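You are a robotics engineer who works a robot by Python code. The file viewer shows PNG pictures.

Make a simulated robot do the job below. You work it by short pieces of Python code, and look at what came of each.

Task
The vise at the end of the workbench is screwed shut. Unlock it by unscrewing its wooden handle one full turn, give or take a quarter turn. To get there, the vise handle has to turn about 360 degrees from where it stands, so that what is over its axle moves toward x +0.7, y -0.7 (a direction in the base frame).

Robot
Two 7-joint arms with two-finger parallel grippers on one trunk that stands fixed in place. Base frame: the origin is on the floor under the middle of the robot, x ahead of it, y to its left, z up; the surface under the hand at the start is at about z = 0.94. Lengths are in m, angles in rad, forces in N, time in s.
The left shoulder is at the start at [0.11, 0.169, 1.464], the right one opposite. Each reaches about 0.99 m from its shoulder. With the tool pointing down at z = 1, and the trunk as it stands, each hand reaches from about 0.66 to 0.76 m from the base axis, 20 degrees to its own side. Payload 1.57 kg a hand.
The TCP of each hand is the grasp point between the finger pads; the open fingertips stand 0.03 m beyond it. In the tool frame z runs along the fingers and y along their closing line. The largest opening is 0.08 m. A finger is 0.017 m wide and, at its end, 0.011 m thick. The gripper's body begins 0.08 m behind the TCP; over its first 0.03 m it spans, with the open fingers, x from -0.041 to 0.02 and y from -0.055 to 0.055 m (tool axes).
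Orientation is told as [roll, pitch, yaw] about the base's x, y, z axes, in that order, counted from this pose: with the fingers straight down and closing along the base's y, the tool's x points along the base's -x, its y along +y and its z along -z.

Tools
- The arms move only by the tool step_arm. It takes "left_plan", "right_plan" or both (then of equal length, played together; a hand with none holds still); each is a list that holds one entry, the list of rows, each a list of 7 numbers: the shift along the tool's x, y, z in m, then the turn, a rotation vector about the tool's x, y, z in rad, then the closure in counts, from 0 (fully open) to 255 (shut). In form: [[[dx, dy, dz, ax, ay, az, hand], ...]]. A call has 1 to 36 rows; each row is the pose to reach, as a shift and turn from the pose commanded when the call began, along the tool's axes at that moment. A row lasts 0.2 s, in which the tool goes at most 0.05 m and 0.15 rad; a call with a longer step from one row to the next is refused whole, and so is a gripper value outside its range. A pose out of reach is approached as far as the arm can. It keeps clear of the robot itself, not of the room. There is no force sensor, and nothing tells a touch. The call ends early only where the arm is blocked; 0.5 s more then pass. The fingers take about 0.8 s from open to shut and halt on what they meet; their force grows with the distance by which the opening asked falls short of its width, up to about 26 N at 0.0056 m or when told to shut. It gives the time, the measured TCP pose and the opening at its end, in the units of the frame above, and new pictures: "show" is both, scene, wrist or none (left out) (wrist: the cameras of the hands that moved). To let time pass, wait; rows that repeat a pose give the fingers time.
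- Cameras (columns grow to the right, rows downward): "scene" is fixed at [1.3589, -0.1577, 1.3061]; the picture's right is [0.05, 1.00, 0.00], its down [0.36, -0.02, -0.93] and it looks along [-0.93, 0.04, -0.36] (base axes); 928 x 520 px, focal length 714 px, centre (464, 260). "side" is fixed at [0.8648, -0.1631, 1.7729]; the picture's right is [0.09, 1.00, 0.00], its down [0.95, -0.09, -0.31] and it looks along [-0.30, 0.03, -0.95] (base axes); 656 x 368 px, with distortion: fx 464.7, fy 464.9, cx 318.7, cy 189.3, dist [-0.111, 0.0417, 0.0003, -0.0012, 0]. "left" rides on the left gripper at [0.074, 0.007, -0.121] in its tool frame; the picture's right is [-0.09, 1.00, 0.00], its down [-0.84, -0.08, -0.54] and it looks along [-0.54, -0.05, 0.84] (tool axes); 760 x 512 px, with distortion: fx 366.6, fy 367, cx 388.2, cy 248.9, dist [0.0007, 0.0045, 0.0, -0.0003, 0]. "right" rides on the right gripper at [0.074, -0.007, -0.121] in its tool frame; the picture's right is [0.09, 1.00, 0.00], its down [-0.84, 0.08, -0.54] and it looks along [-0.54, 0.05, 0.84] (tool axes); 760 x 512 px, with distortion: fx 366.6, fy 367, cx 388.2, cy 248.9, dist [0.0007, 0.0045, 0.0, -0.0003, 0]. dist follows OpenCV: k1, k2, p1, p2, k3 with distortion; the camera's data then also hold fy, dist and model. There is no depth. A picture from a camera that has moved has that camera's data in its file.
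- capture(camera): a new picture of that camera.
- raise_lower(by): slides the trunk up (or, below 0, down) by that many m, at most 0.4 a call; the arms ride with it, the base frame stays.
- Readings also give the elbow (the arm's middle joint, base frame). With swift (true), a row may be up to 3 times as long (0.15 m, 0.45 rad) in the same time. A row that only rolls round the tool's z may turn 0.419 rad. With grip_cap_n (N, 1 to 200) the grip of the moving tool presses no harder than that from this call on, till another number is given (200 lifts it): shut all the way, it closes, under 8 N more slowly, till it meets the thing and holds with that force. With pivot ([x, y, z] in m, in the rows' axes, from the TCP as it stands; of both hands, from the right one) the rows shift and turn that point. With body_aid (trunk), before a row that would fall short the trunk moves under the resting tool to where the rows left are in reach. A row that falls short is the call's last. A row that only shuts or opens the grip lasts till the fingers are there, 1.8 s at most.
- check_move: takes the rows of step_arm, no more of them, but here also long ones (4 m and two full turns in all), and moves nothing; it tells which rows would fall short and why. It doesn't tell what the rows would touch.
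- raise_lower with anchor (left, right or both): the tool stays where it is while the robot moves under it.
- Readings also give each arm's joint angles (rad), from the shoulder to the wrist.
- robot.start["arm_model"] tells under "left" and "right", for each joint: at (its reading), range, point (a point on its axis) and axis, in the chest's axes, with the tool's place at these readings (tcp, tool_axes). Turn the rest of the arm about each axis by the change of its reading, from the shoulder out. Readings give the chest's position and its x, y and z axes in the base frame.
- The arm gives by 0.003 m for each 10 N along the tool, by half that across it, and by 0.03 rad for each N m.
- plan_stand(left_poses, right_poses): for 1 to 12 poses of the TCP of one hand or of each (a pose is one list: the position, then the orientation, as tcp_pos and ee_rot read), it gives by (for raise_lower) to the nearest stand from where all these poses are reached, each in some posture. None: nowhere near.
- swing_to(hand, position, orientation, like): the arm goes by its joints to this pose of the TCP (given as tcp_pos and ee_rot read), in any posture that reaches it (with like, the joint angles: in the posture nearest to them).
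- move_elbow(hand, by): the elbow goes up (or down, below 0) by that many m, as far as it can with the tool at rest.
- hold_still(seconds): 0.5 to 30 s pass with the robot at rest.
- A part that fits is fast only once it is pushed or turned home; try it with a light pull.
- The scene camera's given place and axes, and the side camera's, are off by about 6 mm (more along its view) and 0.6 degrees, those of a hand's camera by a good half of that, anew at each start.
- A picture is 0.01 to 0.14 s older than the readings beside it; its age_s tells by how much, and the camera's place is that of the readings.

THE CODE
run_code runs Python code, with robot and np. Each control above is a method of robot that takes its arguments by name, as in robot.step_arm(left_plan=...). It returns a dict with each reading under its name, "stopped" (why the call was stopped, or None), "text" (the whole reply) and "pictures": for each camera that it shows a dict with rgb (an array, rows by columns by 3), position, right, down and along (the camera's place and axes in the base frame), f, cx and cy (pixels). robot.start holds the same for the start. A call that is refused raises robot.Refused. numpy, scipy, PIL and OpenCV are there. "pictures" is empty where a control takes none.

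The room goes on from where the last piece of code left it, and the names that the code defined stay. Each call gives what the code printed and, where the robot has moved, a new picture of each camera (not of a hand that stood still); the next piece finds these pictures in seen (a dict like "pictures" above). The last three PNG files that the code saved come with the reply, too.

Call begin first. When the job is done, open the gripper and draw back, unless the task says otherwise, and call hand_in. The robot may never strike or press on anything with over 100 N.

Request:
begin()

```text
The code runs in /workdir/runs/start0.
clock: 0.0
left_tcp_pos: [0.7091, 0.1425, 1.1597]
left_ee_rot: [0.002, 0.001, 0.003]
left_grip_width: 0.0802
left_joint angles: [0.384, 0.646, -0.284, -0.019, 0.199, -0.6, 0.202]
left_elbow: [0.5144, 0.1831, 1.4202]
right_tcp_pos: [0.5731, -0.4237, 1.193]
right_ee_rot: [0.002, -0.001, -0.001]
right_grip_width: 0.0799
right_joint angles: [1.459, 0.635, -0.59, 0.099, 0.354, -0.691, -0.122]
right_elbow: [0.3785, -0.3991, 1.4102]
trunk travel left (down, up): [-0.778, 0.112]
chest position: [0.0064, -0.001, 1.3789]
chest axes: [[1.0, 0.0004, -0.0032], [-0.0004, 1.0, 0.0008], [0.0032, -0.0008, 1.0]]
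at 0 s; pictures: scene, right, left, side
```

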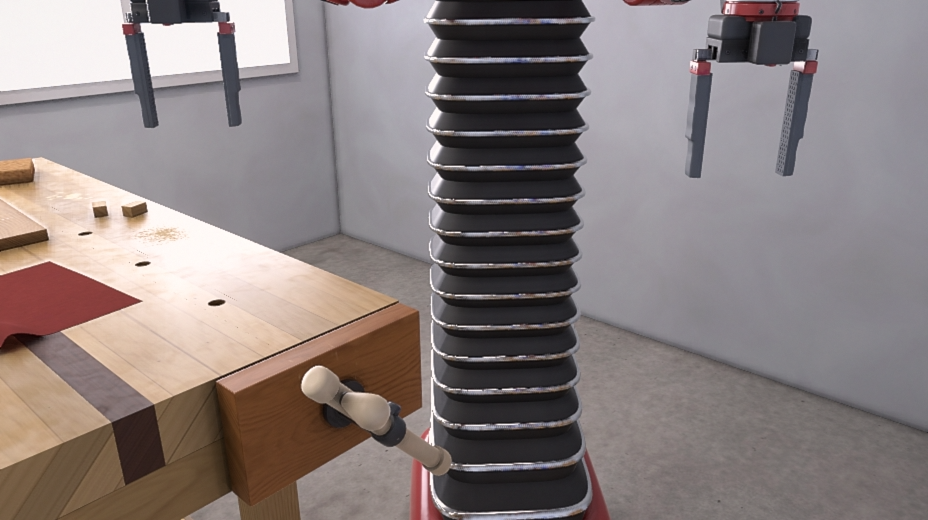

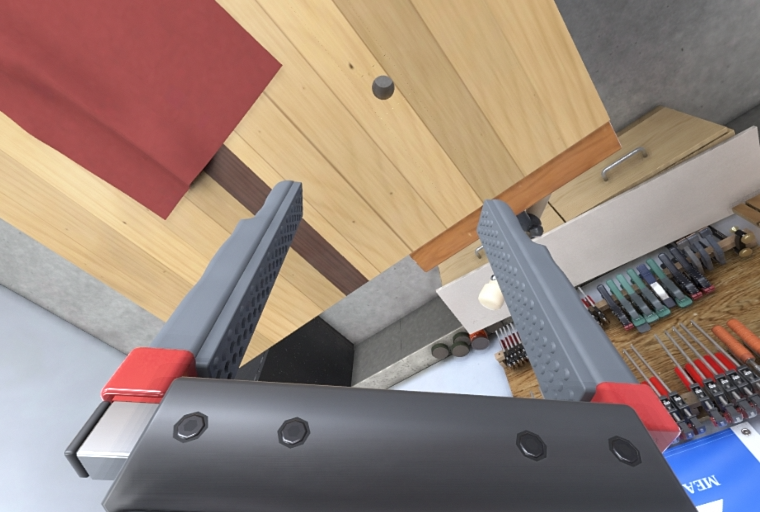

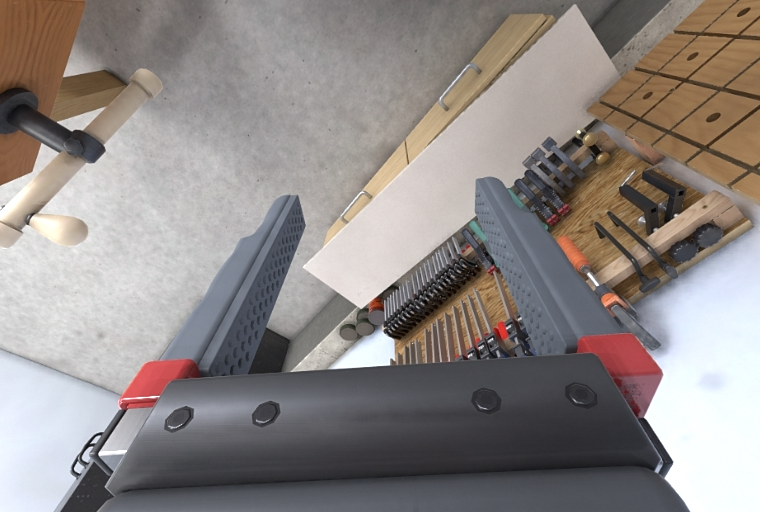

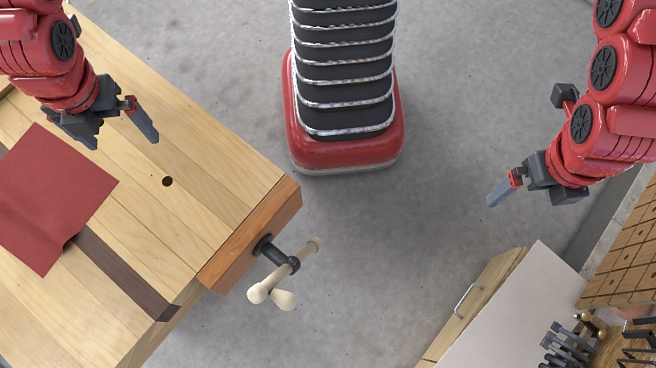

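```python
import cv2, json
from PIL import Image
st=robot.start
print(st.keys())
for k,v in st['pictures'].items():
    print(k,{a:(b if a!='rgb' else b.shape) for a,b in v.items()})
print(st['arm_model'])
def crop(p,x0,y0,x1,y1,s,name):
    im=Image.fromarray(p['rgb'][y0:y1,x0:x1]).resize(((x1-x0)*s,(y1-y0)*s),Image.BICUBIC)
    a=np.array(im)
    for x in range((x0//20+1)*20,x1,20):
        X=int((x-x0+0.5)*s); cv2.line(a,(X,0),(X,8),(0,255,0),1); cv2.putText(a,str(x),(X-12,20),0,0.4,(0,255,0),1)
    for y in range((y0//20+1)*20,y1,20):
        Y=int((y-y0+0.5)*s); cv2.line(a,(0,Y),(8,Y),(0,255,0),1); cv2.putText(a,str(y),(10,Y+4),0,0.4,(0,255,0),1)
    Image.fromarray(a).save(name)
P=st['pictures']
crop(P['scene'],270,320,480,500,5,'a.png')
crop(P['side'],220,210,350,330,7,'b.png')
crop(P['left'],0,40,200,270,4,'c.png')
```

```text
dict_keys(['stopped', 'text', 'clock', 'left_tcp_pos', 'left_ee_rot', 'left_grip_width', 'left_joint angles', 'left_elbow', 'right_tcp_pos', 'right_ee_rot', 'right_grip_width', 'right_joint angles', 'right_elbow', 'trunk travel left (down, up)', 'chest position', 'chest axes', 'pictures', 'arm_model'])
scene {'position': array([ 1.3589, -0.1577,  1.3061]), 'right': array([0.048 , 0.9988, 0.    ]), 'down': array([ 0.3633, -0.0175, -0.9315]), 'along': array([-0.9304,  0.0447, -0.3637]), 'f': 714.3, 'cx': 464.0, 'cy': 260.0, 'age_s': 0.094, 'rgb': (520, 928, 3)}
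right {'position': array([ 0.4996, -0.4312,  1.3126]), 'right': array([-9.040e-02,  9.959e-01,  8.000e-04]), 'down': array([0.8371, 0.0756, 0.5418]), 'along': array([ 0.5395,  0.0497, -0.8405]), 'f': 366.6, 'cx': 388.2, 'cy': 248.9, 'fy': 367.0, 'dist': array([ 0.0007,  0.0045,  0.    , -0.0003,  0.    ]), 'model': 'radial', 'age_s': 0.113, 'rgb': (512, 760, 3)}
left {'position': array([0.6364, 0.1471, 1.2809]), 'right': array([0.0915, 0.9958, 0.0023]), 'down': array([ 0.8386, -0.0783,  0.539 ]), 'along': array([ 0.537 , -0.0474, -0.8423]), 'f': 366.6, 'cx': 388.2, 'cy': 248.9, 'fy': 367.0, 'dist': array([ 0.0007,  0.0045,  0.    , -0.0003,  0.    ]), 'model': 'radial', 'age_s': 0.112, 'rgb': (512, 760, 3)}
side {'position': array([ 0.8648, -0.1631,  1.7729]), 'right': array([0.0937, 0.9956, 0.    ]), 'down': array([ 0.9479, -0.0892, -0.3057]), 'along': array([-0.3044,  0.0286, -0.9521]), 'f': 464.7, 'cx': 318.7, 'cy': 189.3, 'fy': 464.9, 'dist': array([-0.111 ,  0.0417,  0.0003, -0.0012,  0.    ]), 'model': 'radial', 'age_s': 0.099, 'rgb': (368, 656, 3)}
{'left': {'at': [0.3845, 0.64507, -0.28501, -0.0192, 0.19809, -0.59987, 0.20211], 'range': [[-2.46091, 2.46091], [-0.41888, 0.64577], [-0.62832, 0.62832], [-0.29671, 0.64577], [-2.86234, 2.86234], [-0.68068, 0.68068], [-3.00197, 3.00197]], 'point': [[0.1053, 0.1706, 0.0858], [0.1891, 0.2042, -0.0609], [0.2928, 0.2288, -0.0204], [0.5092, 0.1825, 0.0432], [0.5641, 0.1713, 0.0566], [0.7009, 0.1435, 0.0011], [0.7011, 0.1435, -0.0589]], 'axis': [[-0.0032, 0.0008, 1.0], [1.1251, -2.781, 0.0059], [-0.667, -0.2659, 1.8667], [-0.6036, -3.8789, -0.7681], [-0.9534, 0.1941, -0.2311], [-0.5982, -2.9398, -0.0017], [-0.0043, 0.0003, 1.0]], 'slides': [False, False, False, False, False, False, False], 'tcp': [0.7018, 0.1434, -0.2139], 'tool_axes':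 [[-1.0, -0.0014, -0.0043], [-0.0014, 1.0, -0.0003], [0.0043, -0.0003, -1.0]]}, 'right': {'at': [1.45822, 0.63513, -0.59027, 0.09966, 0.35448, -0.69028, -0.122], 'range': [[-2.46091, 2.46091], [-0.41888, 0.64577], [-0.62832, 0.62832], [-0.29671, 0.64577], [-2.86234, 2.86234], [-0.68068, 0.68068], [-3.00197, 3.00197]], 'point': [[0.1053, -0.1682, 0.086], [0.1158, -0.2569, -0.0623], [0.1587, -0.3522, -0.0274], [0.3744, -0.3983, 0.0338], [0.4244, -0.4045, 0.0617], [0.5646, -0.4216, 0.0334], [0.5649, -0.4216, -0.0266]], 'axis': [[0.0032, -0.0008, -1.0], [-2.981, -0.3368, -0.0093], [0.0798, -0.6537, -1.8885], [-1.1235, -3.6422, 1.2133], [0.8682, -0.1063, 0.4847], [-0.3643, -2.9778, -0.0007], [0.0058, -0.0005, -1.0]], 'slides': [False, False, False, False, False, False, False], 'tcp': [0.5658, -0.4217, -0.1816], 'tool_axes': [[-1.0, -0.0003, -0.0058], [-0.0003, 1.0, -0.0005], [0.0058, -0.0005, -1.0]]}}
at 0 s; pictures: a.png, b.png, c.png
```

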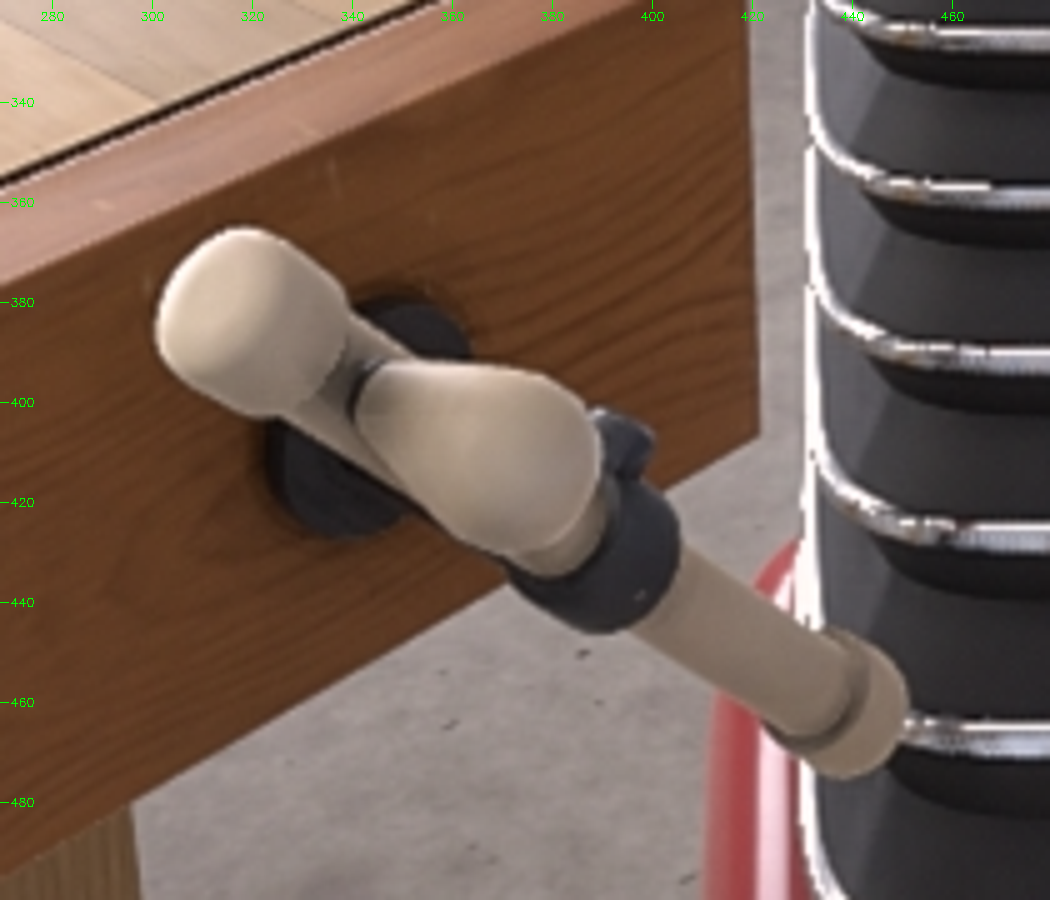

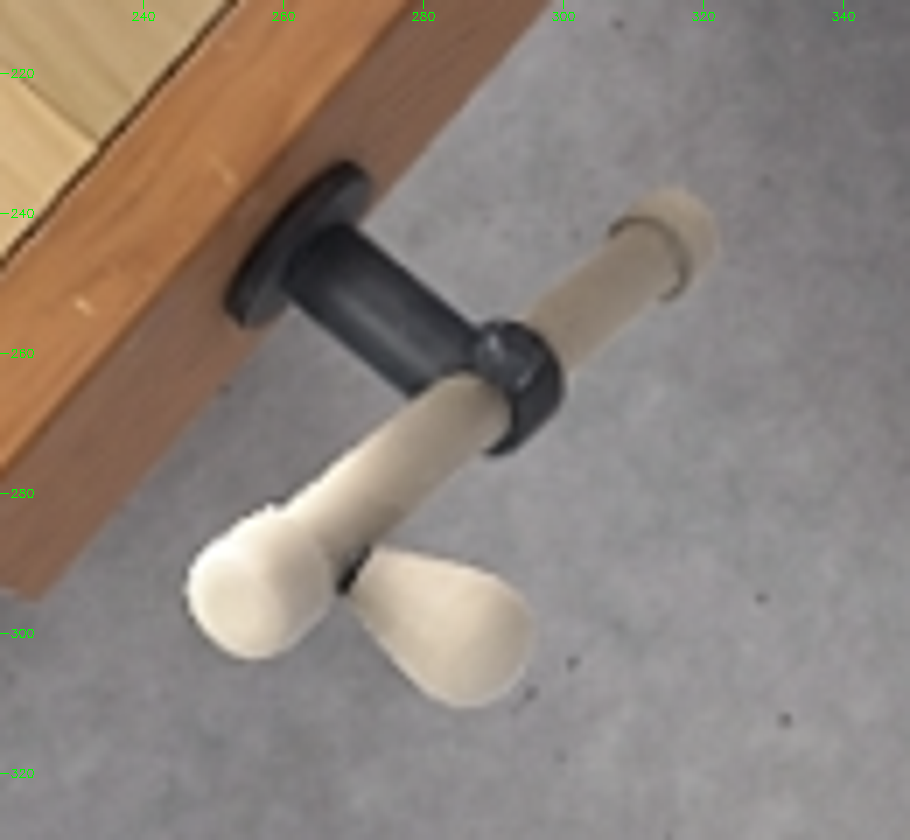

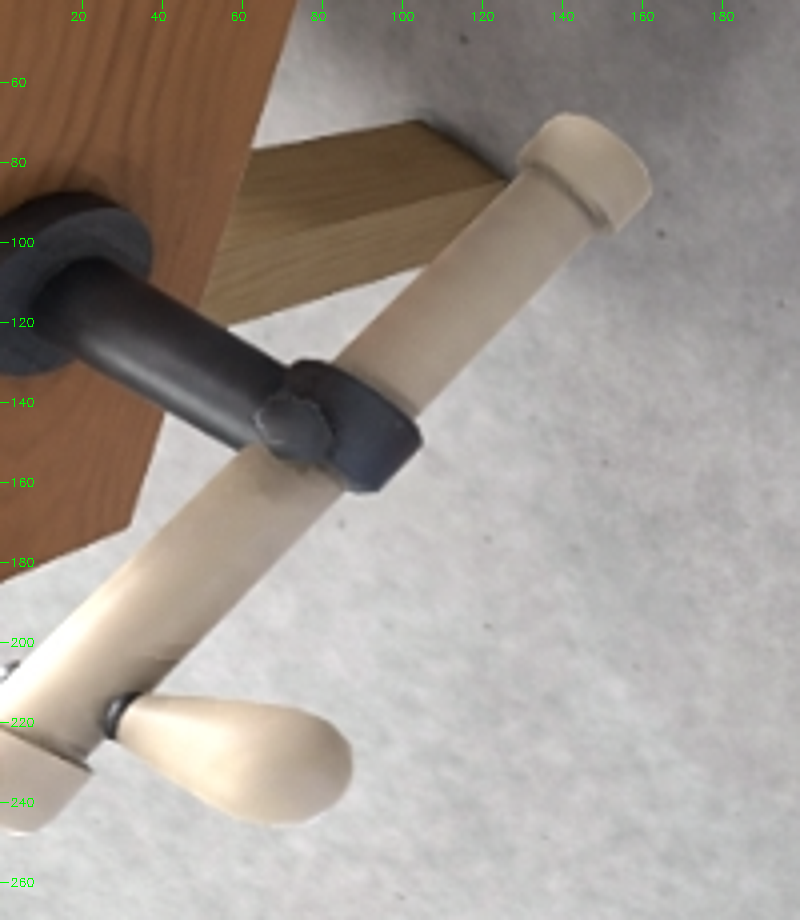

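```python
from scipy.spatial.transform import Rotation as Rot
from scipy.optimize import least_squares
np.set_printoptions(precision=4,suppress=True)
def Kd(p):
    K=np.array([[p['f'],0,p['cx']],[0,p.get('fy',p['f']),p['cy']],[0,0,1.]])
    d=np.array(p.get('dist',np.zeros(5)),float)
    return K,d
def Rc(p): return np.array([p['right'],p['down'],p['along']])
def ray(p,uv):
    K,d=Kd(p)
    x=cv2.undistortPoints(np.array([[uv]],float),K,d)[0,0]
    v=Rc(p).T@np.array([x[0],x[1],1]); return np.array(p['position']),v/np.linalg.norm(v)
def proj(p,X):
    K,d=Kd(p); X=np.atleast_2d(X).astype(float)
    Xc=(X-np.array(p['position']))@Rc(p).T
    return cv2.projectPoints(Xc,np.zeros(3),np.zeros(3),K,d)[0][:,0]
def tri(obs):
    A=np.zeros((3,3));b=np.zeros(3)
    for p,uv in obs:
        o,v=ray(p,uv);M=np.eye(3)-np.outer(v,v);A+=M;b+=M@o
    X=np.linalg.solve(A,b)
    return X,[np.round(proj(p,X)[0]-np.array(uv),1) for p,uv in obs]
def onz(p,uv,z):
    o,v=ray(p,uv);return o+v*(z-o[2])/v[2]
P0=P
sc,sd,lf,rt=P['scene'],P['side'],P['left'],P['right']
pts={
'hub':[(sc,(388,428)),(sd,(291.5,264.5)),(lf,(84,146))],
'knobball':[(sc,(371,412)),(sd,(286,301)),(lf,(71,230))],
'knobbase':[(sc,(344,398)),(sd,(270,291)),(lf,(29,218))],
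'capA':[(sc,(320,384)),(sd,(256.5,293)),(lf,(0,235))],
'capB':[(sc,(437,460)),(sd,(314,244)),(lf,(145.5,82))],
'flange':[(sc,(344,403)),(sd,(263,245)),(lf,(12,111))],
'jawTopNear':[(sc,(419,310)),(sd,(300,185)),(rt,(620,148))],
'jawTopFar':[(sc,(236,391)),(sd,(209,289)),(rt,(426,271))],
}
T={}
for k,o in pts.items():
    T[k],e=tri(o);print(k,T[k],e)
d=T['jawTopFar']-T['jawTopNear'];print(d,d/np.linalg.norm(d))
d=T['hub']-T['flange'];print(d,d/np.linalg.norm(d))
d=T['capA']-T['capB'];print(d,np.linalg.norm(d),d/np.linalg.norm(d))
d=T['knobball']-T['knobbase'];print(d,np.linalg.norm(d),d/np.linalg.norm(d))
```

```text
hub [ 0.7271 -0.2038  0.8724] [array([2.6, 0.4]), array([-0.4,  1.4]), array([-3.4, -2. ])]
knobball [ 0.7991 -0.2138  0.9372] [array([2.3, 2.6]), array([0.6, 0.4]), array([-5.3, -0.4])]
knobbase [ 0.7795 -0.241   0.9419] [array([1.3, 1.2]), array([0.2, 0.4]), array([-3.1, -0.4])]
capA [ 0.7851 -0.2613  0.9609] [array([1.1, 1.3]), array([1.1, 1.7]), array([-6.3, -2. ])]
capB [ 0.6763 -0.1548  0.7929] [array([ 1. , -0.1]), array([0.3, 1.6]), array([-2.7, -2.8])]
flange [ 0.6845 -0.255   0.8765] [array([1.3, 0.7]), array([0.2, 1.3]), array([-4.4, -2.3])]
jawTopNear [ 0.5909 -0.1762  0.9412] [array([-1.7,  1.7]), array([-1.9,  2.1]), array([ 8.9, -2.8])]
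jawTopFar [ 0.7647 -0.3514  0.9423] [array([-6.4,  2.5]), array([-1.3, -0.5]), array([ 6.3, -0.2])]
[ 0.1738 -0.1752  0.0011] [ 0.7043 -0.7099  0.0043]
[ 0.0426  0.0511 -0.0042] [ 0.6391  0.7666 -0.0623]
[ 0.1088 -0.1064  0.1681] 0.22673648371161287 [ 0.4798 -0.4695  0.7412]
[ 0.0196  0.0272 -0.0048] 0.03386700251133194 [ 0.5782  0.8037 -0.1403]
at 0 s; pictures: none, as the robot has not moved
```

```python
AM=st['arm_model']
CH0=np.array(st['chest position']);CA=np.array(st['chest axes'])
def fk(h,q,chest=None,full=False):
    m=AM[h];R=np.eye(3);t=np.zeros(3);pts=[]
    for i in range(7):
        p=np.array(m['point'][i]);ax=np.array(m['axis'][i])
        pts.append(R@p+t)
        Ri=Rot.from_rotvec(ax*(q[i]-m['at'][i])).as_matrix()
        t=R@(p-Ri@p)+t;R=R@Ri
    pos=R@np.array(m['tcp'])+t;Rt=R@np.array(m['tool_axes']).T
    c=CH0 if chest is None else chest
    pos=CA.T@pos+c;Rt=CA.T@Rt
    if full: return pos,Rt,np.array(pts)@CA+c
    return pos,Rt
for h in ['left','right']:
    print(fk(h,st[h+'_joint angles'],full=True))
    print([np.linalg.norm(a).round(2) for a in AM[h]['axis']])
rng=np.random.default_rng(0)
for h in ['left']:
    lo,hi=np.array(AM[h]['range']).T
    W=[]
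    for i in range(6000):
        q=rng.uniform(lo,hi);p,R,pp=fk(h,q,full=True)
        w=p-0.215*R[:,2]
        W.append([np.linalg.norm(w[:2]-pp[0][:2]),w[2]])
    W=np.array(W)
    for z in np.arange(0.7,1.9,0.1):
        s=W[(W[:,1]>z-0.03)&(W[:,1]<z+0.03)]
        if len(s):print(round(z,1),s[:,0].min().round(3),s[:,0].max().round(3))
```

```text
(array([0.7081, 0.143 , 1.1645]), array([[-1.    , -0.0027,  0.0042],
       [-0.0027,  1.    , -0.    ],
       [-0.0042, -0.    , -1.    ]]), array([[0.1119, 0.1696, 1.4645],
       [0.1952, 0.2033, 1.3176],
       [0.299 , 0.2278, 1.358 ],
       [0.5155, 0.1818, 1.4215],
       [0.5704, 0.1707, 1.4349],
       [0.7072, 0.1431, 1.3795],
       [0.7074, 0.1431, 1.3195]]))
[np.float64(1.0), np.float64(3.0), np.float64(2.0), np.float64(4.0), np.float64(1.0), np.float64(3.0), np.float64(1.0)]
(array([ 0.5706, -0.4229,  1.1947]), array([[-1.    ,  0.0016, -0.0019],
       [ 0.0016,  1.    ,  0.0013],
       [ 0.0019,  0.0013, -1.    ]]), array([[ 0.112 , -0.1692,  1.4644],
       [ 0.122 , -0.2578,  1.316 ],
       [ 0.165 , -0.3532,  1.3507],
       [ 0.3809, -0.3995,  1.4112],
       [ 0.431 , -0.4059,  1.4388],
       [ 0.571 , -0.4232,  1.4097],
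       [ 0.5708, -0.4231,  1.3497]]))
[np.float64(1.0), np.float64(3.0), np.float64(2.0), np.float64(4.0), np.float64(1.0), np.float64(3.0), np.float64(1.0)]
0.8 0.004 0.314
0.9 0.033 0.452
1.0 0.016 0.537
1.1 0.018 0.59
1.2 0.029 0.619
1.3 0.182 0.631
1.4 0.17 0.63
1.5 0.193 0.603
1.6 0.302 0.537
at 0 s; pictures: none, as the robot has not moved
```

```python
R0=np.diag([-1.,1,-1])
def rpy2R(r): return Rot.from_euler('xyz',r).as_matrix()@R0
def R2rpy(R): return Rot.from_matrix(R@R0).as_euler('xyz')
def unit(v): v=np.array(v,float);return v/np.linalg.norm(v)
def frame(z,xh):
    z=unit(z);x=unit(np.array(xh)-z*np.dot(xh,z));return np.array([x,np.cross(z,x),z]).T
def ik(h,pos,R,dz,q0=None,n=12):
    lo,hi=np.array(AM[h]['range']).T;c=CH0+[0,0,dz];out=[]
    def f(q):
        p,Rt=fk(h,q,c);return np.r_[p-pos,0.2*Rot.from_matrix(Rt@R.T).as_rotvec(),2e-3*(q-qq)]
    for i in range(n):
        qq=np.clip(q0,lo+1e-4,hi-1e-4) if (q0 is not None and i==0) else rng.uniform(lo,hi)
        r=least_squares(f,qq,bounds=(lo,hi),max_nfev=60)
        e=np.linalg.norm(r.fun[:6])
        out.append((e,r.x))
        if q0 is not None and i==0 and e<1e-3: break
    out.sort(key=lambda t:t[0]);return out
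a=unit([1,1,0]);u=unit([1,-1,0]);Z=np.array([0,0,1.])
H=np.array([0.727,-0.204,0.873])
def rad(th): th=np.radians(th);return np.cos(th)*Z+np.sin(th)*u
def pose(p,R): return [*map(float,p),*map(float,R2rpy(R))]
for th in [222,250,280,310,330,340]:
    p=H+0.095*rad(th);R=frame(-rad(th),a)
    print('B',th,robot.plan_stand(left_poses=[pose(p,R)])['text'])
for s in [0.26,0.34]:
  for th in [90,120,140,160,180,270,360,402]:
    R=frame(np.sqrt(1-s*s)*u-s*a,a);p=H+0.094*rad(th)+0.047*a-0.01*R[:,2]
    print('K',s,th,robot.plan_stand(left_poses=[pose(p,R)])['text'],'|',robot.plan_stand(right_poses=[pose(p,R)])['text'])
```

```text
B 222 by: -0.5
B 250 by: -0.3
B 280 by: -0.1
B 310 by: -0.1
B 330 by: -0.1
B 340 by: -0.2
K 0.26 90 by: -0.5 | by: -0.5
K 0.26 120 by: -0.6 | by: -0.6
K 0.26 140 by: -0.6 | by: -0.5
K 0.26 160 by: -0.5 | by: -0.5
K 0.26 180 by: -0.5 | by: -0.5
K 0.26 270 by: -0.2 | by: -0.3
K 0.26 360 by: -0.3 | by: -0.3
K 0.26 402 by: -0.5 | by: -0.4
K 0.34 90 by: None | by: None
K 0.34 120 by: -0.5 | by: None
K 0.34 140 by: -0.6 | by: -0.6
K 0.34 160 by: -0.6 | by: -0.6
K 0.34 180 by: -0.5 | by: -0.5
K 0.34 270 by: -0.3 | by: -0.4
K 0.34 360 by: -0.3 | by: -0.4
K 0.34 402 by: -0.5 | by: -0.4
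at 0 s; pictures: scene, side
```

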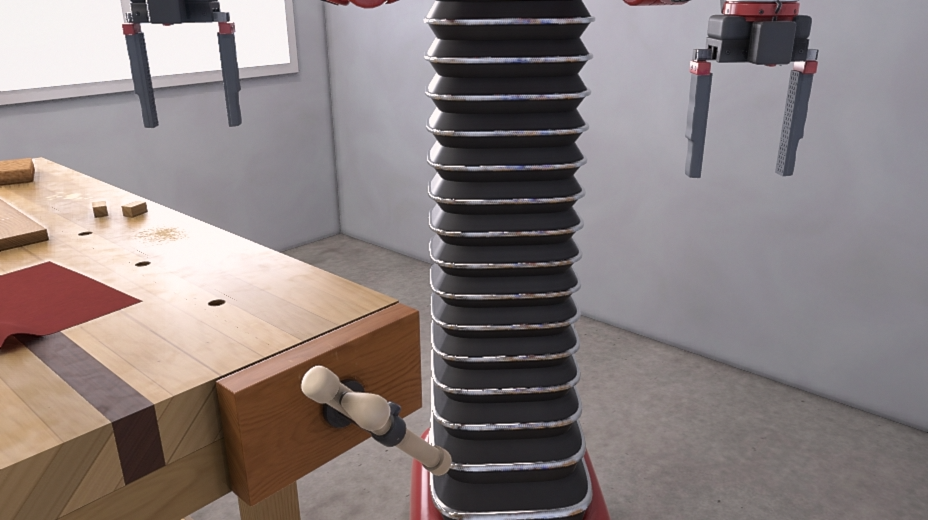

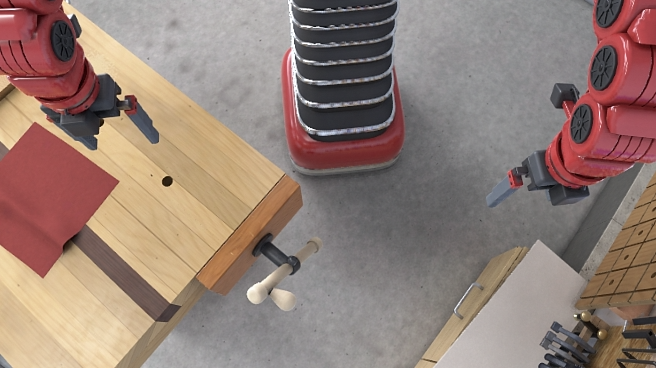

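```python
print('cab corner',tri([(sd,(538,240)),(lf,(576,5))]))
print('rack corner',tri([(sd,(575,305)),(lf,(587,110))]))
print('cab handle',tri([(sd,(466,300)),(lf,(458,84))]))
for uv in [(398,302),(40,158),(218,380),(0,470)]: print('bench',onz(sc,uv,0.94))
for q in [[2.3,0.635,0,0.1,0,-0.5,0],[2.3,0.6,-0.1,0.05,0,-0.5,0],[2.2,0.6,0.0,0.15,0,-0.4,0],[2.35,0.6,0.0,0.0,0,-0.55,0]]:
    p,R,pp=fk('right',q,full=True)
    print(q,p,R[:,2],R2rpy(R));print(pp.T,(np.vstack([pp,p])-[0.575,-0.19,0])@u)
```

```text
cab corner (array([0.6572, 0.5106, 0.4407]), [array([-1.2, -0.2]), array([1.7, 0.7])])
rack corner (array([0.8565, 0.5769, 0.4364]), [array([-2.7, -0.2]), array([3.5, 0.8])])
cab handle (array([0.7998, 0.3104, 0.2897]), [array([-0.4, -0.2]), array([0.4, 0.4])])
bench [ 0.5597 -0.2002  0.94  ]
bench [-0.2452 -1.0237  0.94  ]
bench [ 0.7354 -0.3704  0.94  ]
bench [ 0.8681 -0.5075  0.94  ]
[2.3, 0.635, 0, 0.1, 0, -0.5, 0] [-0.3523 -0.7374  1.3509] [-0.48   -0.5375 -0.6933] [-0.0001 -0.8047 -2.2996]
[[ 0.112   0.0527  0.0103 -0.1247 -0.1532 -0.2491 -0.2778]
 [-0.1692 -0.2357 -0.3313 -0.4825 -0.5144 -0.6218 -0.6541]
 [ 1.4644  1.316   1.3507  1.4571  1.4956  1.5     1.4584]] [-0.342  -0.337  -0.2994 -0.2879 -0.2855 -0.2774 -0.2749 -0.2686]
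[2.3, 0.6, -0.1, 0.05, 0, -0.5, 0] [-0.2541 -0.7666  1.2187] [-0.2761 -0.3889 -0.8789] [-0.0514 -0.4948 -2.0803]
[[ 0.112   0.0527  0.0082 -0.0969 -0.1228 -0.1948 -0.2113]
 [-0.1692 -0.2357 -0.3336 -0.519  -0.5647 -0.683  -0.7063]
 [ 1.4644  1.316   1.34    1.4236  1.4473  1.4076  1.3549]] [-0.342  -0.337  -0.2992 -0.2425 -0.2285 -0.1957 -0.1909 -0.1786]
[2.2, 0.6, 0.0, 0.15, 0, -0.4, 0] [-0.3248 -0.8243  1.4071] [-0.5483 -0.7536 -0.3626] [-0.0002 -1.1997 -2.1995]
[[ 0.112   0.0596  0.0251 -0.0999 -0.1229 -0.2069 -0.2398]
 [-0.1692 -0.2413 -0.3432 -0.5152 -0.5467 -0.6623 -0.7075]
 [ 1.4644  1.316   1.34    1.4246  1.4671  1.4851  1.4633]] [-0.342  -0.3281 -0.2805 -0.2473 -0.2413 -0.219  -0.2102 -0.1877]
[2.35, 0.6, 0.0, 0.0, 0, -0.55, 0] [-0.3012 -0.6335  1.1592] [-0.1048 -0.1061 -0.9888] [-0.0001 -0.1497 -2.3496]
[[ 0.112   0.0494  0.0001 -0.1493 -0.1887 -0.2787 -0.2849]
 [-0.1692 -0.2327 -0.3282 -0.4797 -0.5195 -0.6108 -0.6171]
 [ 1.4644  1.316   1.34    1.4246  1.4377  1.3718  1.3125]] [-0.342  -0.3415 -0.3087 -0.3073 -0.307  -0.3061 -0.306  -0.3059]
at 0 s; pictures: none, as the robot has not moved
```

```python
def show(r):
    print(r['text'])
for q in [[1.9,0.63,-0.3,0.1,0.15,-0.58,0],[2.3,0.62,0,0.1,0,-0.5,0]]:
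    p,R=fk('right',q)
    r=robot.swing_to(hand='right',position=list(map(float,p)),orientation=list(map(float,R2rpy(R))),like=q)
    show(r)
```

```text
clock: 2.6
left_tcp_pos: [0.7081, 0.1417, 1.1588]
left_ee_rot: [0.002, 0.003, 0.003]
left_grip_width: 0.0802
left_joint angles: [0.375, 0.642, -0.278, -0.019, 0.19, -0.6, 0.199]
left_elbow: [0.5164, 0.1827, 1.4218]
right_tcp_pos: [0.2348, -0.8348, 1.279]
right_ee_rot: [-0.064, -0.481, -1.201]
right_grip_width: 0.0799
right_joint angles: [1.934, 0.597, -0.346, 0.138, 0.087, -0.6, 0.038]
right_elbow: [0.1373, -0.5539, 1.4179]
trunk travel left (down, up): [-0.778, 0.112]
chest position: [0.0029, -0.0023, 1.3799]
chest axes: [[1.0, 0.0, -0.0022], [0.0, 1.0, 0.0013], [0.0022, -0.0013, 1.0]]
clock: 4.7
left_tcp_pos: [0.7093, 0.14, 1.1595]
left_ee_rot: [0.004, 0.003, 0.003]
left_grip_width: 0.0802
left_joint angles: [0.354, 0.641, -0.265, -0.012, 0.18, -0.609, 0.194]
left_elbow: [0.5164, 0.18, 1.4176]
right_tcp_pos: [-0.3528, -0.7372, 1.3214]
right_ee_rot: [-0.001, -0.754, -2.299]
right_grip_width: 0.0799
right_joint angles: [2.164, 0.546, 0.054, 0.204, -0.023, -0.567, 0.012]
right_elbow: [-0.1384, -0.4905, 1.3892]
trunk travel left (down, up): [-0.778, 0.112]
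chest position: [0.0012, -0.0017, 1.3736]
chest axes: [[1.0, 0.0, -0.0016], [0.0, 1.0, 0.0014], [0.0016, -0.0014, 1.0]]
at 5 s; pictures: scene, right, side
```

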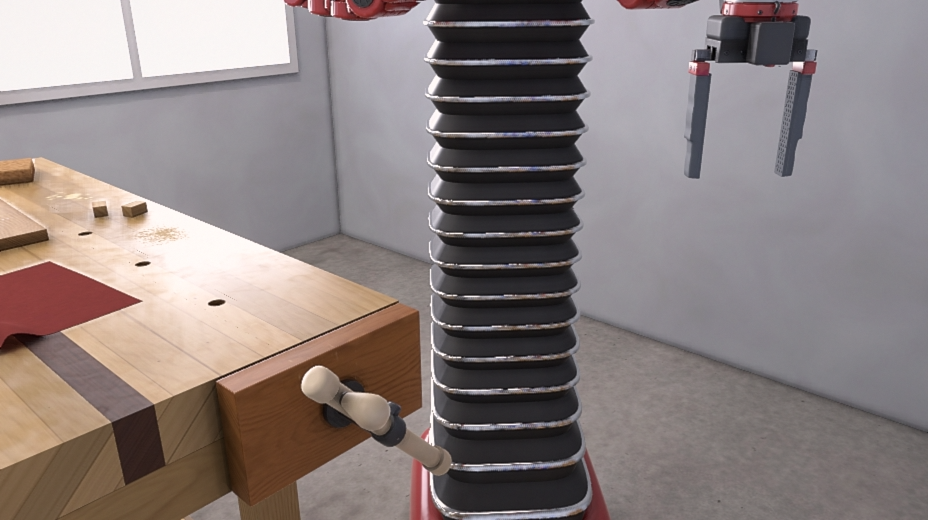

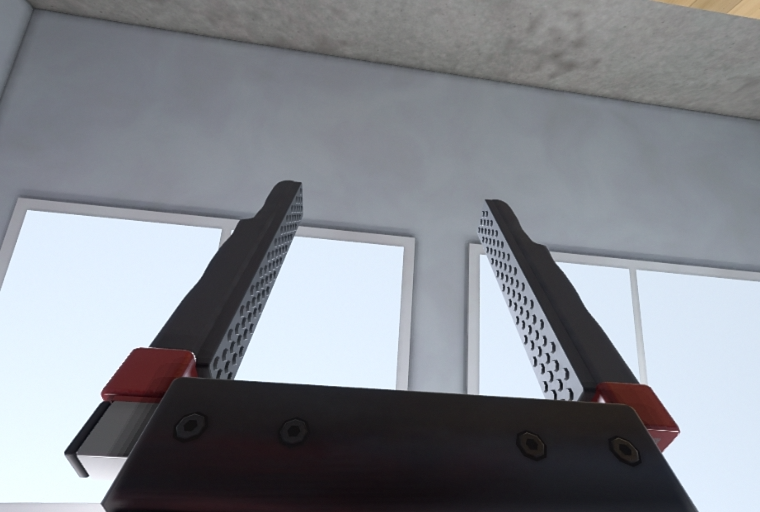

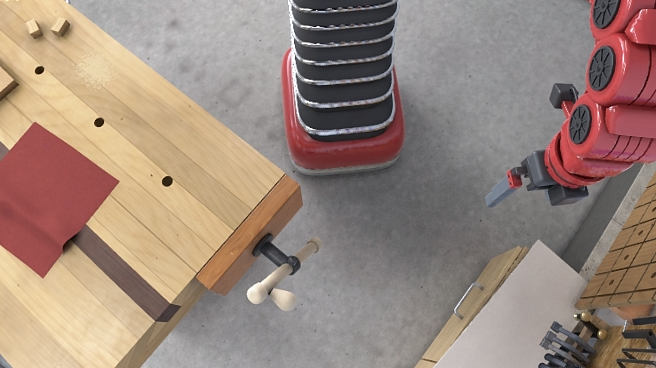

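```python
last=r
def meas(r,h='left'): return np.array(r[h+'_tcp_pos']),rpy2R(r[h+'_ee_rot'])
print(fk('right',r['right_joint angles'],np.array(r['chest position']))[0],fk('left',r['left_joint angles'],np.array(r['chest position']))[0])
cmd=list(meas(r));GR=0
def rows_for(poses,g):
    p0,Rr=cmd;rows=[]
    for i,(p,R) in enumerate(poses):
        rows.append([*map(float,Rr.T@(p-p0)),*map(float,Rot.from_matrix(Rr.T@R).as_rotvec()),int(g)])
    return rows
def interp(p,R,dp=0.03,dr=0.1,start=None):
    p0,Rr=cmd if start is None else start
    rv=Rot.from_matrix(Rr.T@R).as_rotvec()
    n=max(1,int(np.ceil(max(np.linalg.norm(p-p0)/dp,np.linalg.norm(rv)/dr))))
    return [(p0+(p-p0)*i/n,Rr@Rot.from_rotvec(rv*i/n).as_matrix()) for i in range(1,n+1)]
def status(r):
    p,R=meas(r)
    print('t',r['clock'],'tcp',p,'err mm',((p-cmd[0])*1000).round(1),'rot err',Rot.from_matrix(R@cmd[1].T).as_rotvec().round(3),'w',r['left_grip_width'],'q',r['left_joint angles'],'elb',r['left_elbow'],'chest',r['chest position'][2],'stopped',r['stopped'])
def play(poses,g=None,show='both',**kw):
    global last,GR
    if g is not None: GR=g
    for i in range(0,len(poses),36):
        ch=poses[i:i+36]
        r=robot.step_arm(left_plan=[rows_for(ch,GR)],show=show,**kw);last=r
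        cmd[0],cmd[1]=ch[-1]
        status(r)
        if r['stopped']:
            print(r['text']);cmd[0],cmd[1]=meas(r);return r
    return r
def check(poses):
    print(robot.check_move(left_plan=[rows_for(poses,GR)])['text'])
Rv=frame([0.62,-0.72,-0.3],a)
pv=np.array([0.70,0.0,1.22])
print(ik('left',pv,Rv,0,q0=np.array(r['left_joint angles']))[0])
check(interp(pv,Rv))
```

```text
[-0.3341 -0.7641  1.2801] [0.706  0.1404 1.1607]
(np.float64(3.887020873563928e-05), array([ 0.2104,  0.315 , -0.0632,  0.5025,  0.9063, -0.6093, -1.7466]))
every row is in reach
at 5 s; pictures: scene, side
```

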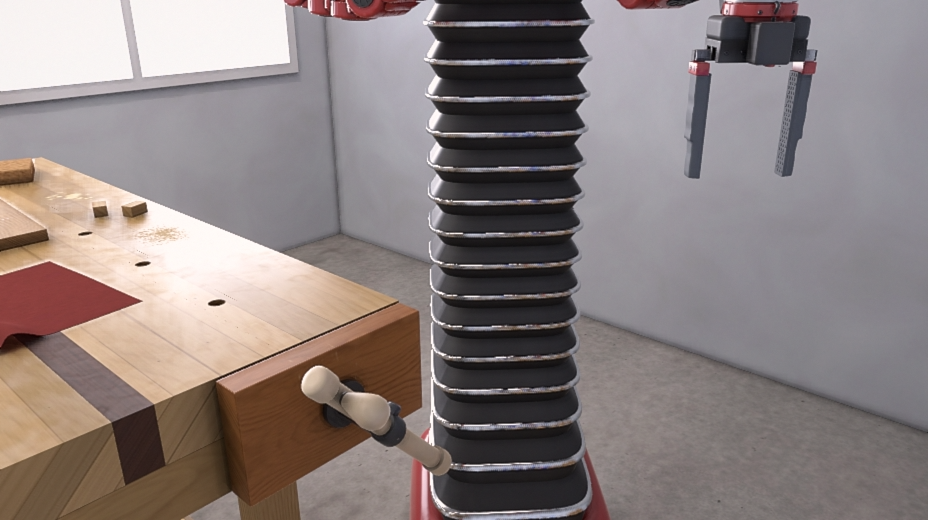

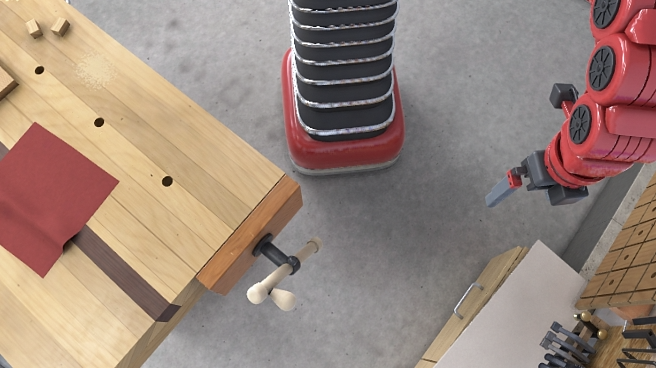

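```python
r=play(interp(pv,Rv))
views=[r['pictures']['left']]
def trunk(by,**kw):
    global last
    r=robot.raise_lower(by=by,**kw);last=r
    if not kw: cmd[0],cmd[1]=meas(r)
    status(r);print('right',r['right_tcp_pos'],r['right_elbow']);return r
r=trunk(-0.2)
```

```text
t 10.9 tcp [0.6976 0.0022 1.2194] err mm [-2.4  2.2 -0.6] rot err [-0.001 -0.    -0.001] w 0.0802 q [0.496, 0.201, -0.641, 0.45, -0.082, -0.6, -2.499] elb [0.3963, 0.1128, 1.1914] chest 1.3514 stopped None
t 14.1 tcp [0.6979 0.0022 1.0209] err mm [0. 0. 0.] rot err [0. 0. 0.] w 0.0802 q [0.483, 0.202, -0.628, 0.454, -0.065, -0.602, -2.487] elb [0.3933, 0.1116, 0.9913] chest 1.1518 stopped None
right [-0.3538, -0.7367, 1.1228] [-0.1351, -0.4846, 1.1904]
at 14 s; pictures: scene, right, left, side
```

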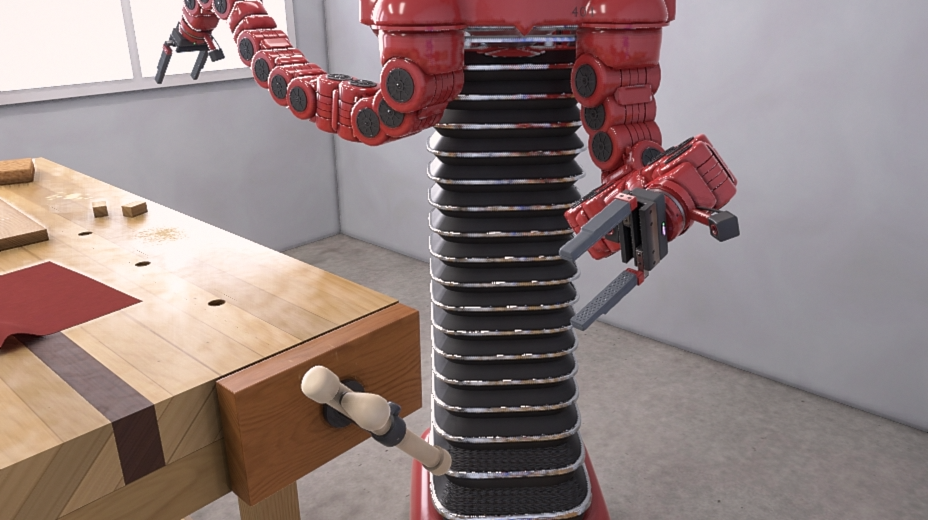

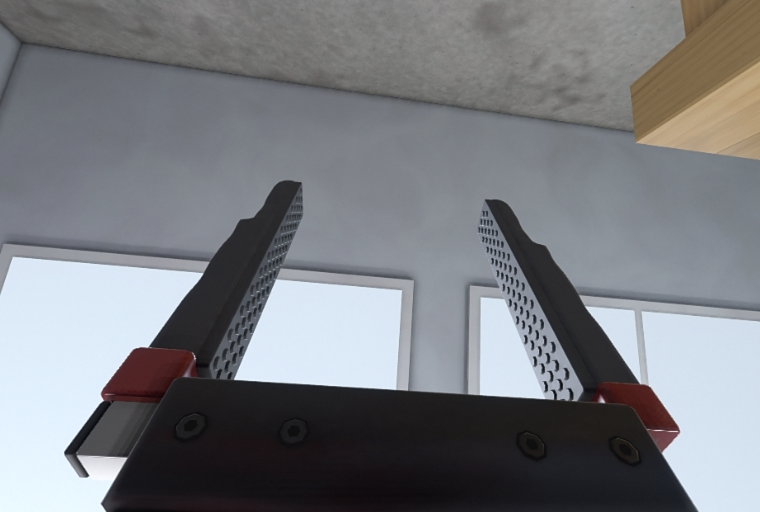

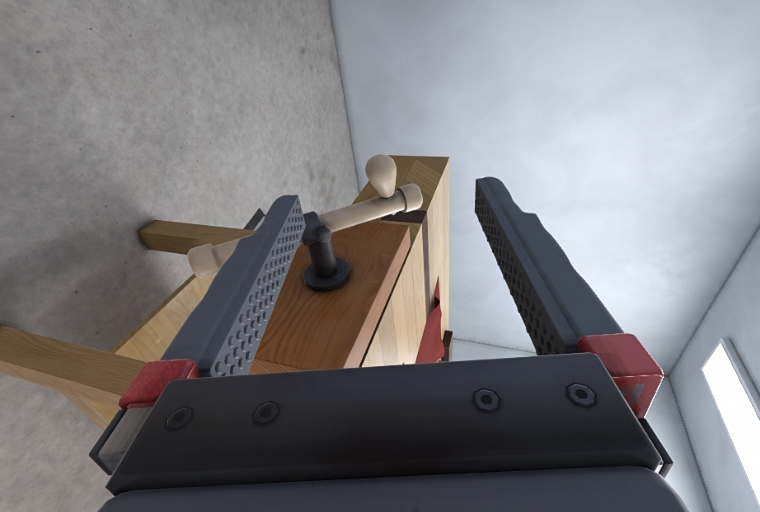

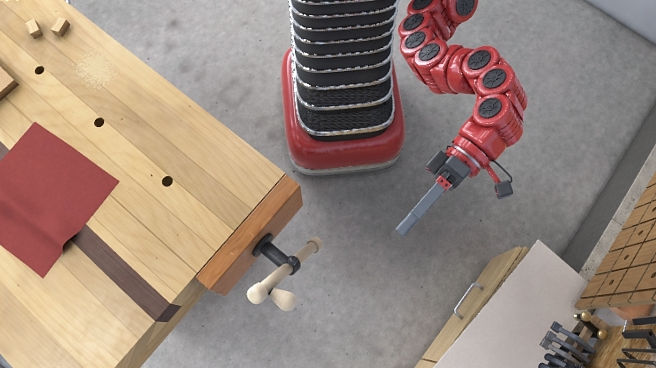

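```python
views.append(seen['left'])
r=trunk(-0.2)
Rv=frame([0.66,-0.75,-0.05],a)
r=play(interp(np.array([0.70,-0.04,0.88]),Rv));views.append(r['pictures']['left'])
Image.fromarray(views[-1]['rgb']).save('a.png')
Rv=frame([0.62,-0.70,-0.35],a)
r=play(interp(np.array([0.74,-0.08,0.97]),Rv));views.append(r['pictures']['left'])
Image.fromarray(views[-1]['rgb']).save('b.png')
```

```text
t 17.1 tcp [0.6971 0.0021 0.8216] err mm [0. 0. 0.] rot err [0. 0. 0.] w 0.0802 q [0.478, 0.201, -0.623, 0.454, -0.058, -0.602, -2.489] elb [0.3948, 0.1129, 0.7906] chest 0.9528 stopped None
right [-0.3526, -0.738, 0.9234] [-0.135, -0.4886, 0.9922]
t 19.5 tcp [ 0.7017 -0.0386  0.8814] err mm [1.7 1.4 1.4] rot err [-0.001 -0.005  0.001] w 0.0802 q [0.403, 0.218, -0.63, 0.449, 0.073, -0.524, -2.435] elb [0.3937, 0.0879, 0.7715] chest 0.9238 stopped None
t 21.1 tcp [ 0.7395 -0.0799  0.9704] err mm [-0.5  0.1  0.4] rot err [0.002 0.003 0.003] w 0.0802 q [0.487, 0.492, -0.463, 0.286, 0.351, -0.501, -1.798] elb [0.472, 0.1513, 0.9111] chest 0.9214 stopped None
at 21 s; pictures: scene, right, left, side, a.png, b.png
```

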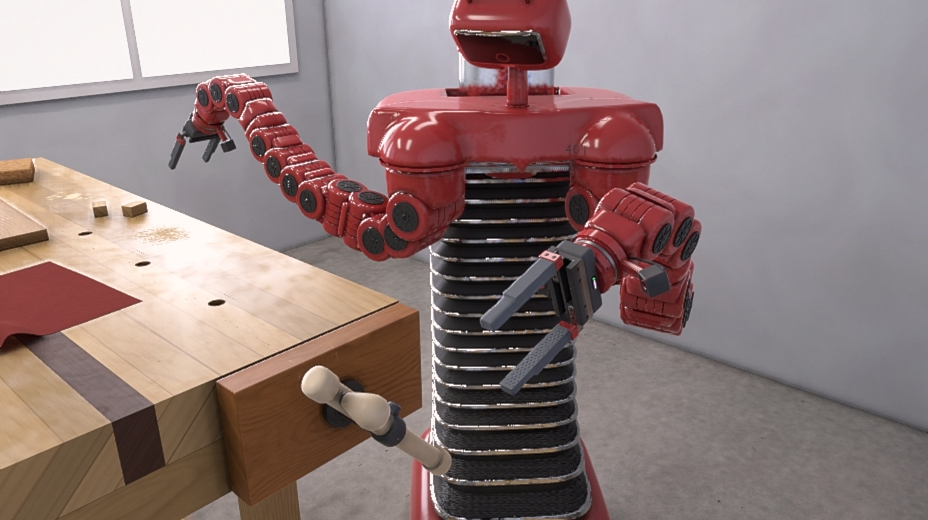

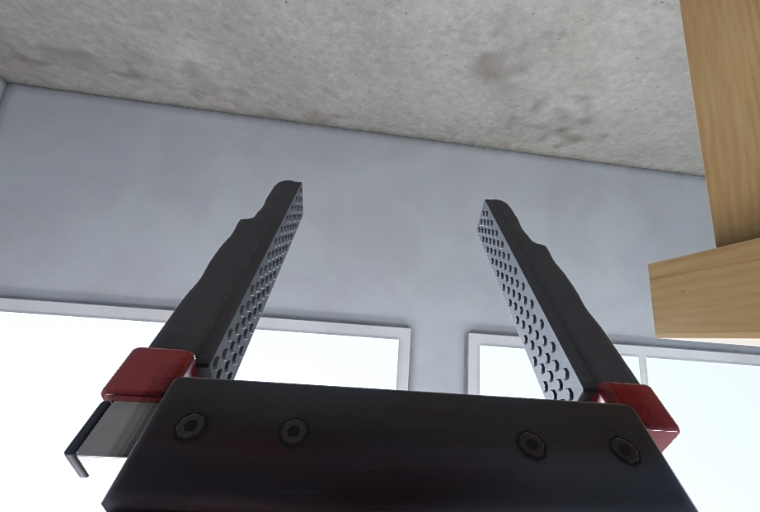

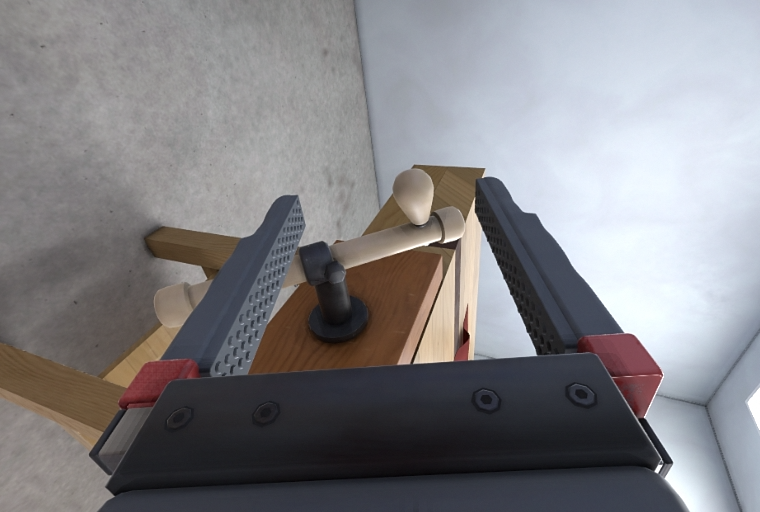

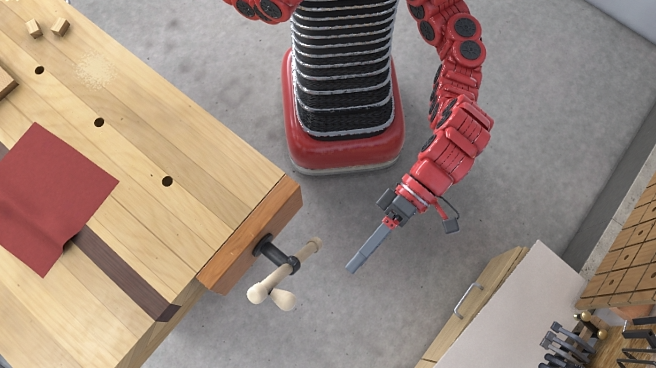

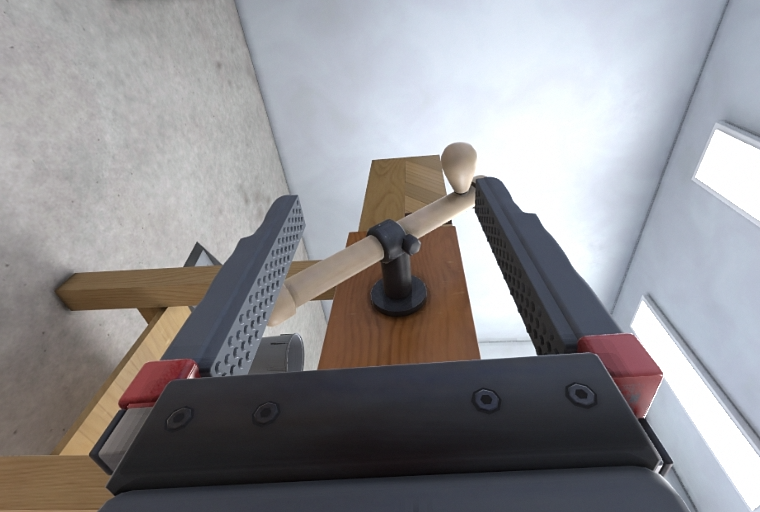

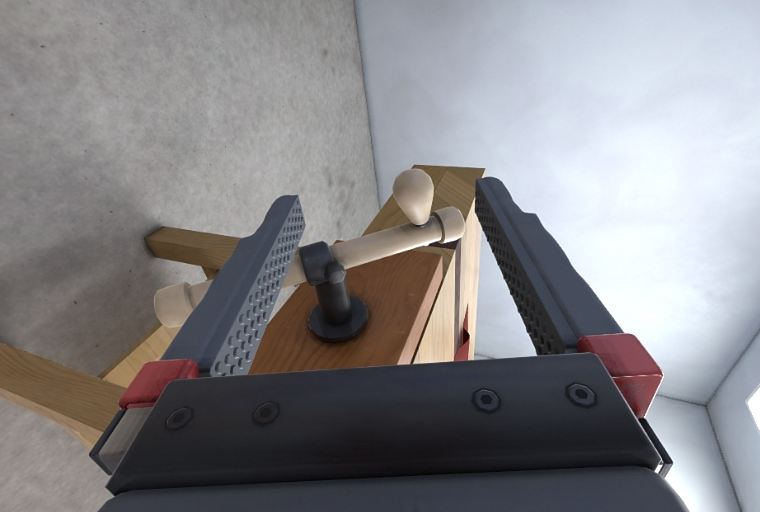

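```python
Rv=frame([0.42,-0.80,-0.42],-Z)
ps=interp(np.array([0.72,-0.04,0.89]),Rv);check(ps)
r=play(ps);views.append(r['pictures']['left'])
Image.fromarray(views[-1]['rgb']).save('a.png')
Rv=frame([0.62,-0.70,0.36],a)
ps=interp(np.array([0.70,-0.06,0.80]),Rv);check(ps)
```

```text
every row is in reach
t 24.9 tcp [ 0.7196 -0.0395  0.8903] err mm [-0.4  0.5  0.3] rot err [-0.    -0.002 -0.003] w 0.0802 q [0.59, 0.443, -0.435, 0.276, 0.62, -0.548, -0.564] elb [0.4753, 0.2042, 0.8627] chest 0.9215 stopped None
every row is in reach
at 25 s; pictures: scene, left, side, a.png
```

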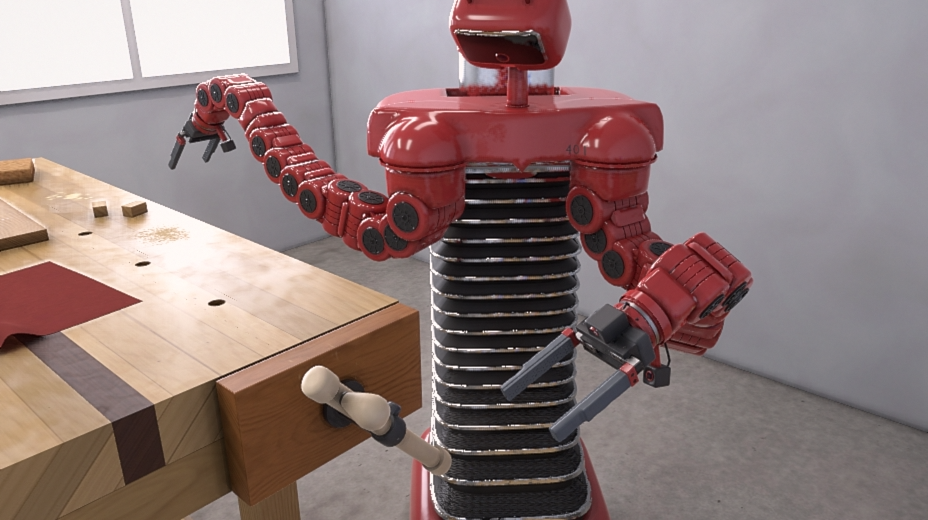

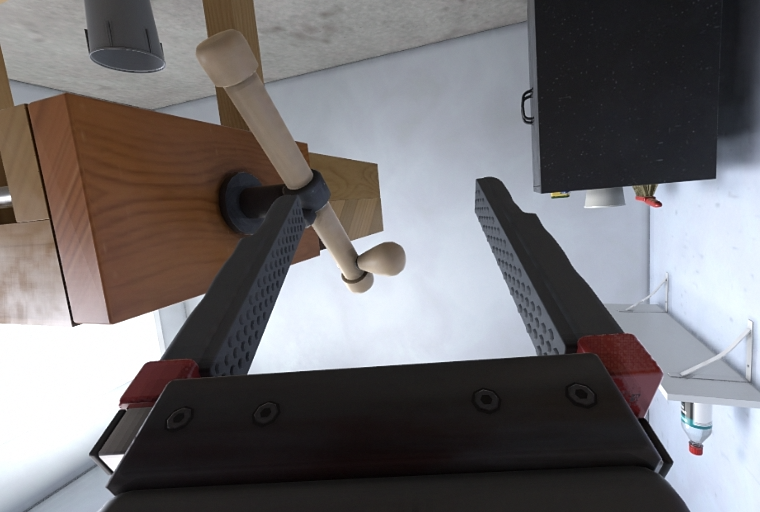

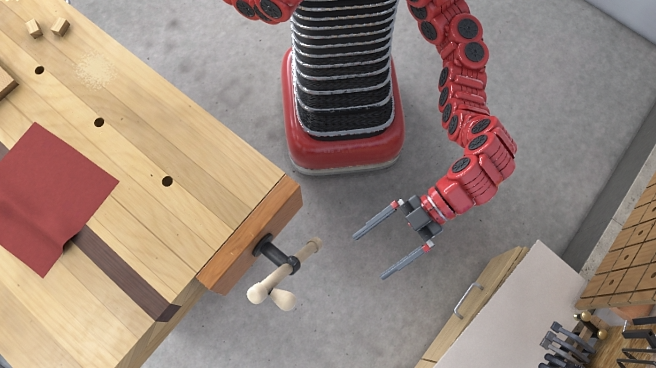

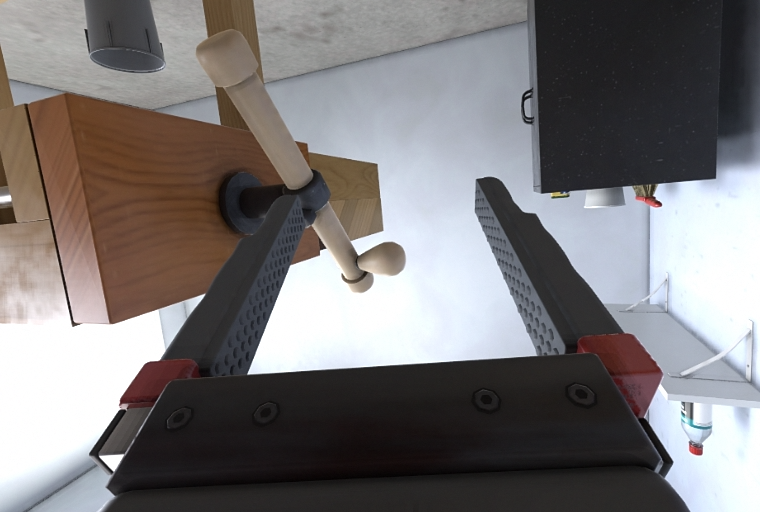

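```python
r=play(ps);views.append(r['pictures']['left'])
crop(views[2],260,130,500,330,4,'a.png')
crop(views[3],140,155,490,355,3,'b.png')
crop(views[4],180,20,420,310,4,'c.png')
```

```text
t 29.0 tcp [ 0.7012 -0.0594  0.7991] err mm [ 1.2  0.6 -0.9] rot err [-0.003 -0.002  0.004] w 0.0802 q [0.093, 0.159, -0.182, 0.389, 1.314, -0.283, -2.862] elb [0.3696, 0.1197, 0.6206] chest 0.9247 stopped None
at 29 s; pictures: scene, left, side, a.png, b.png, c.png
```

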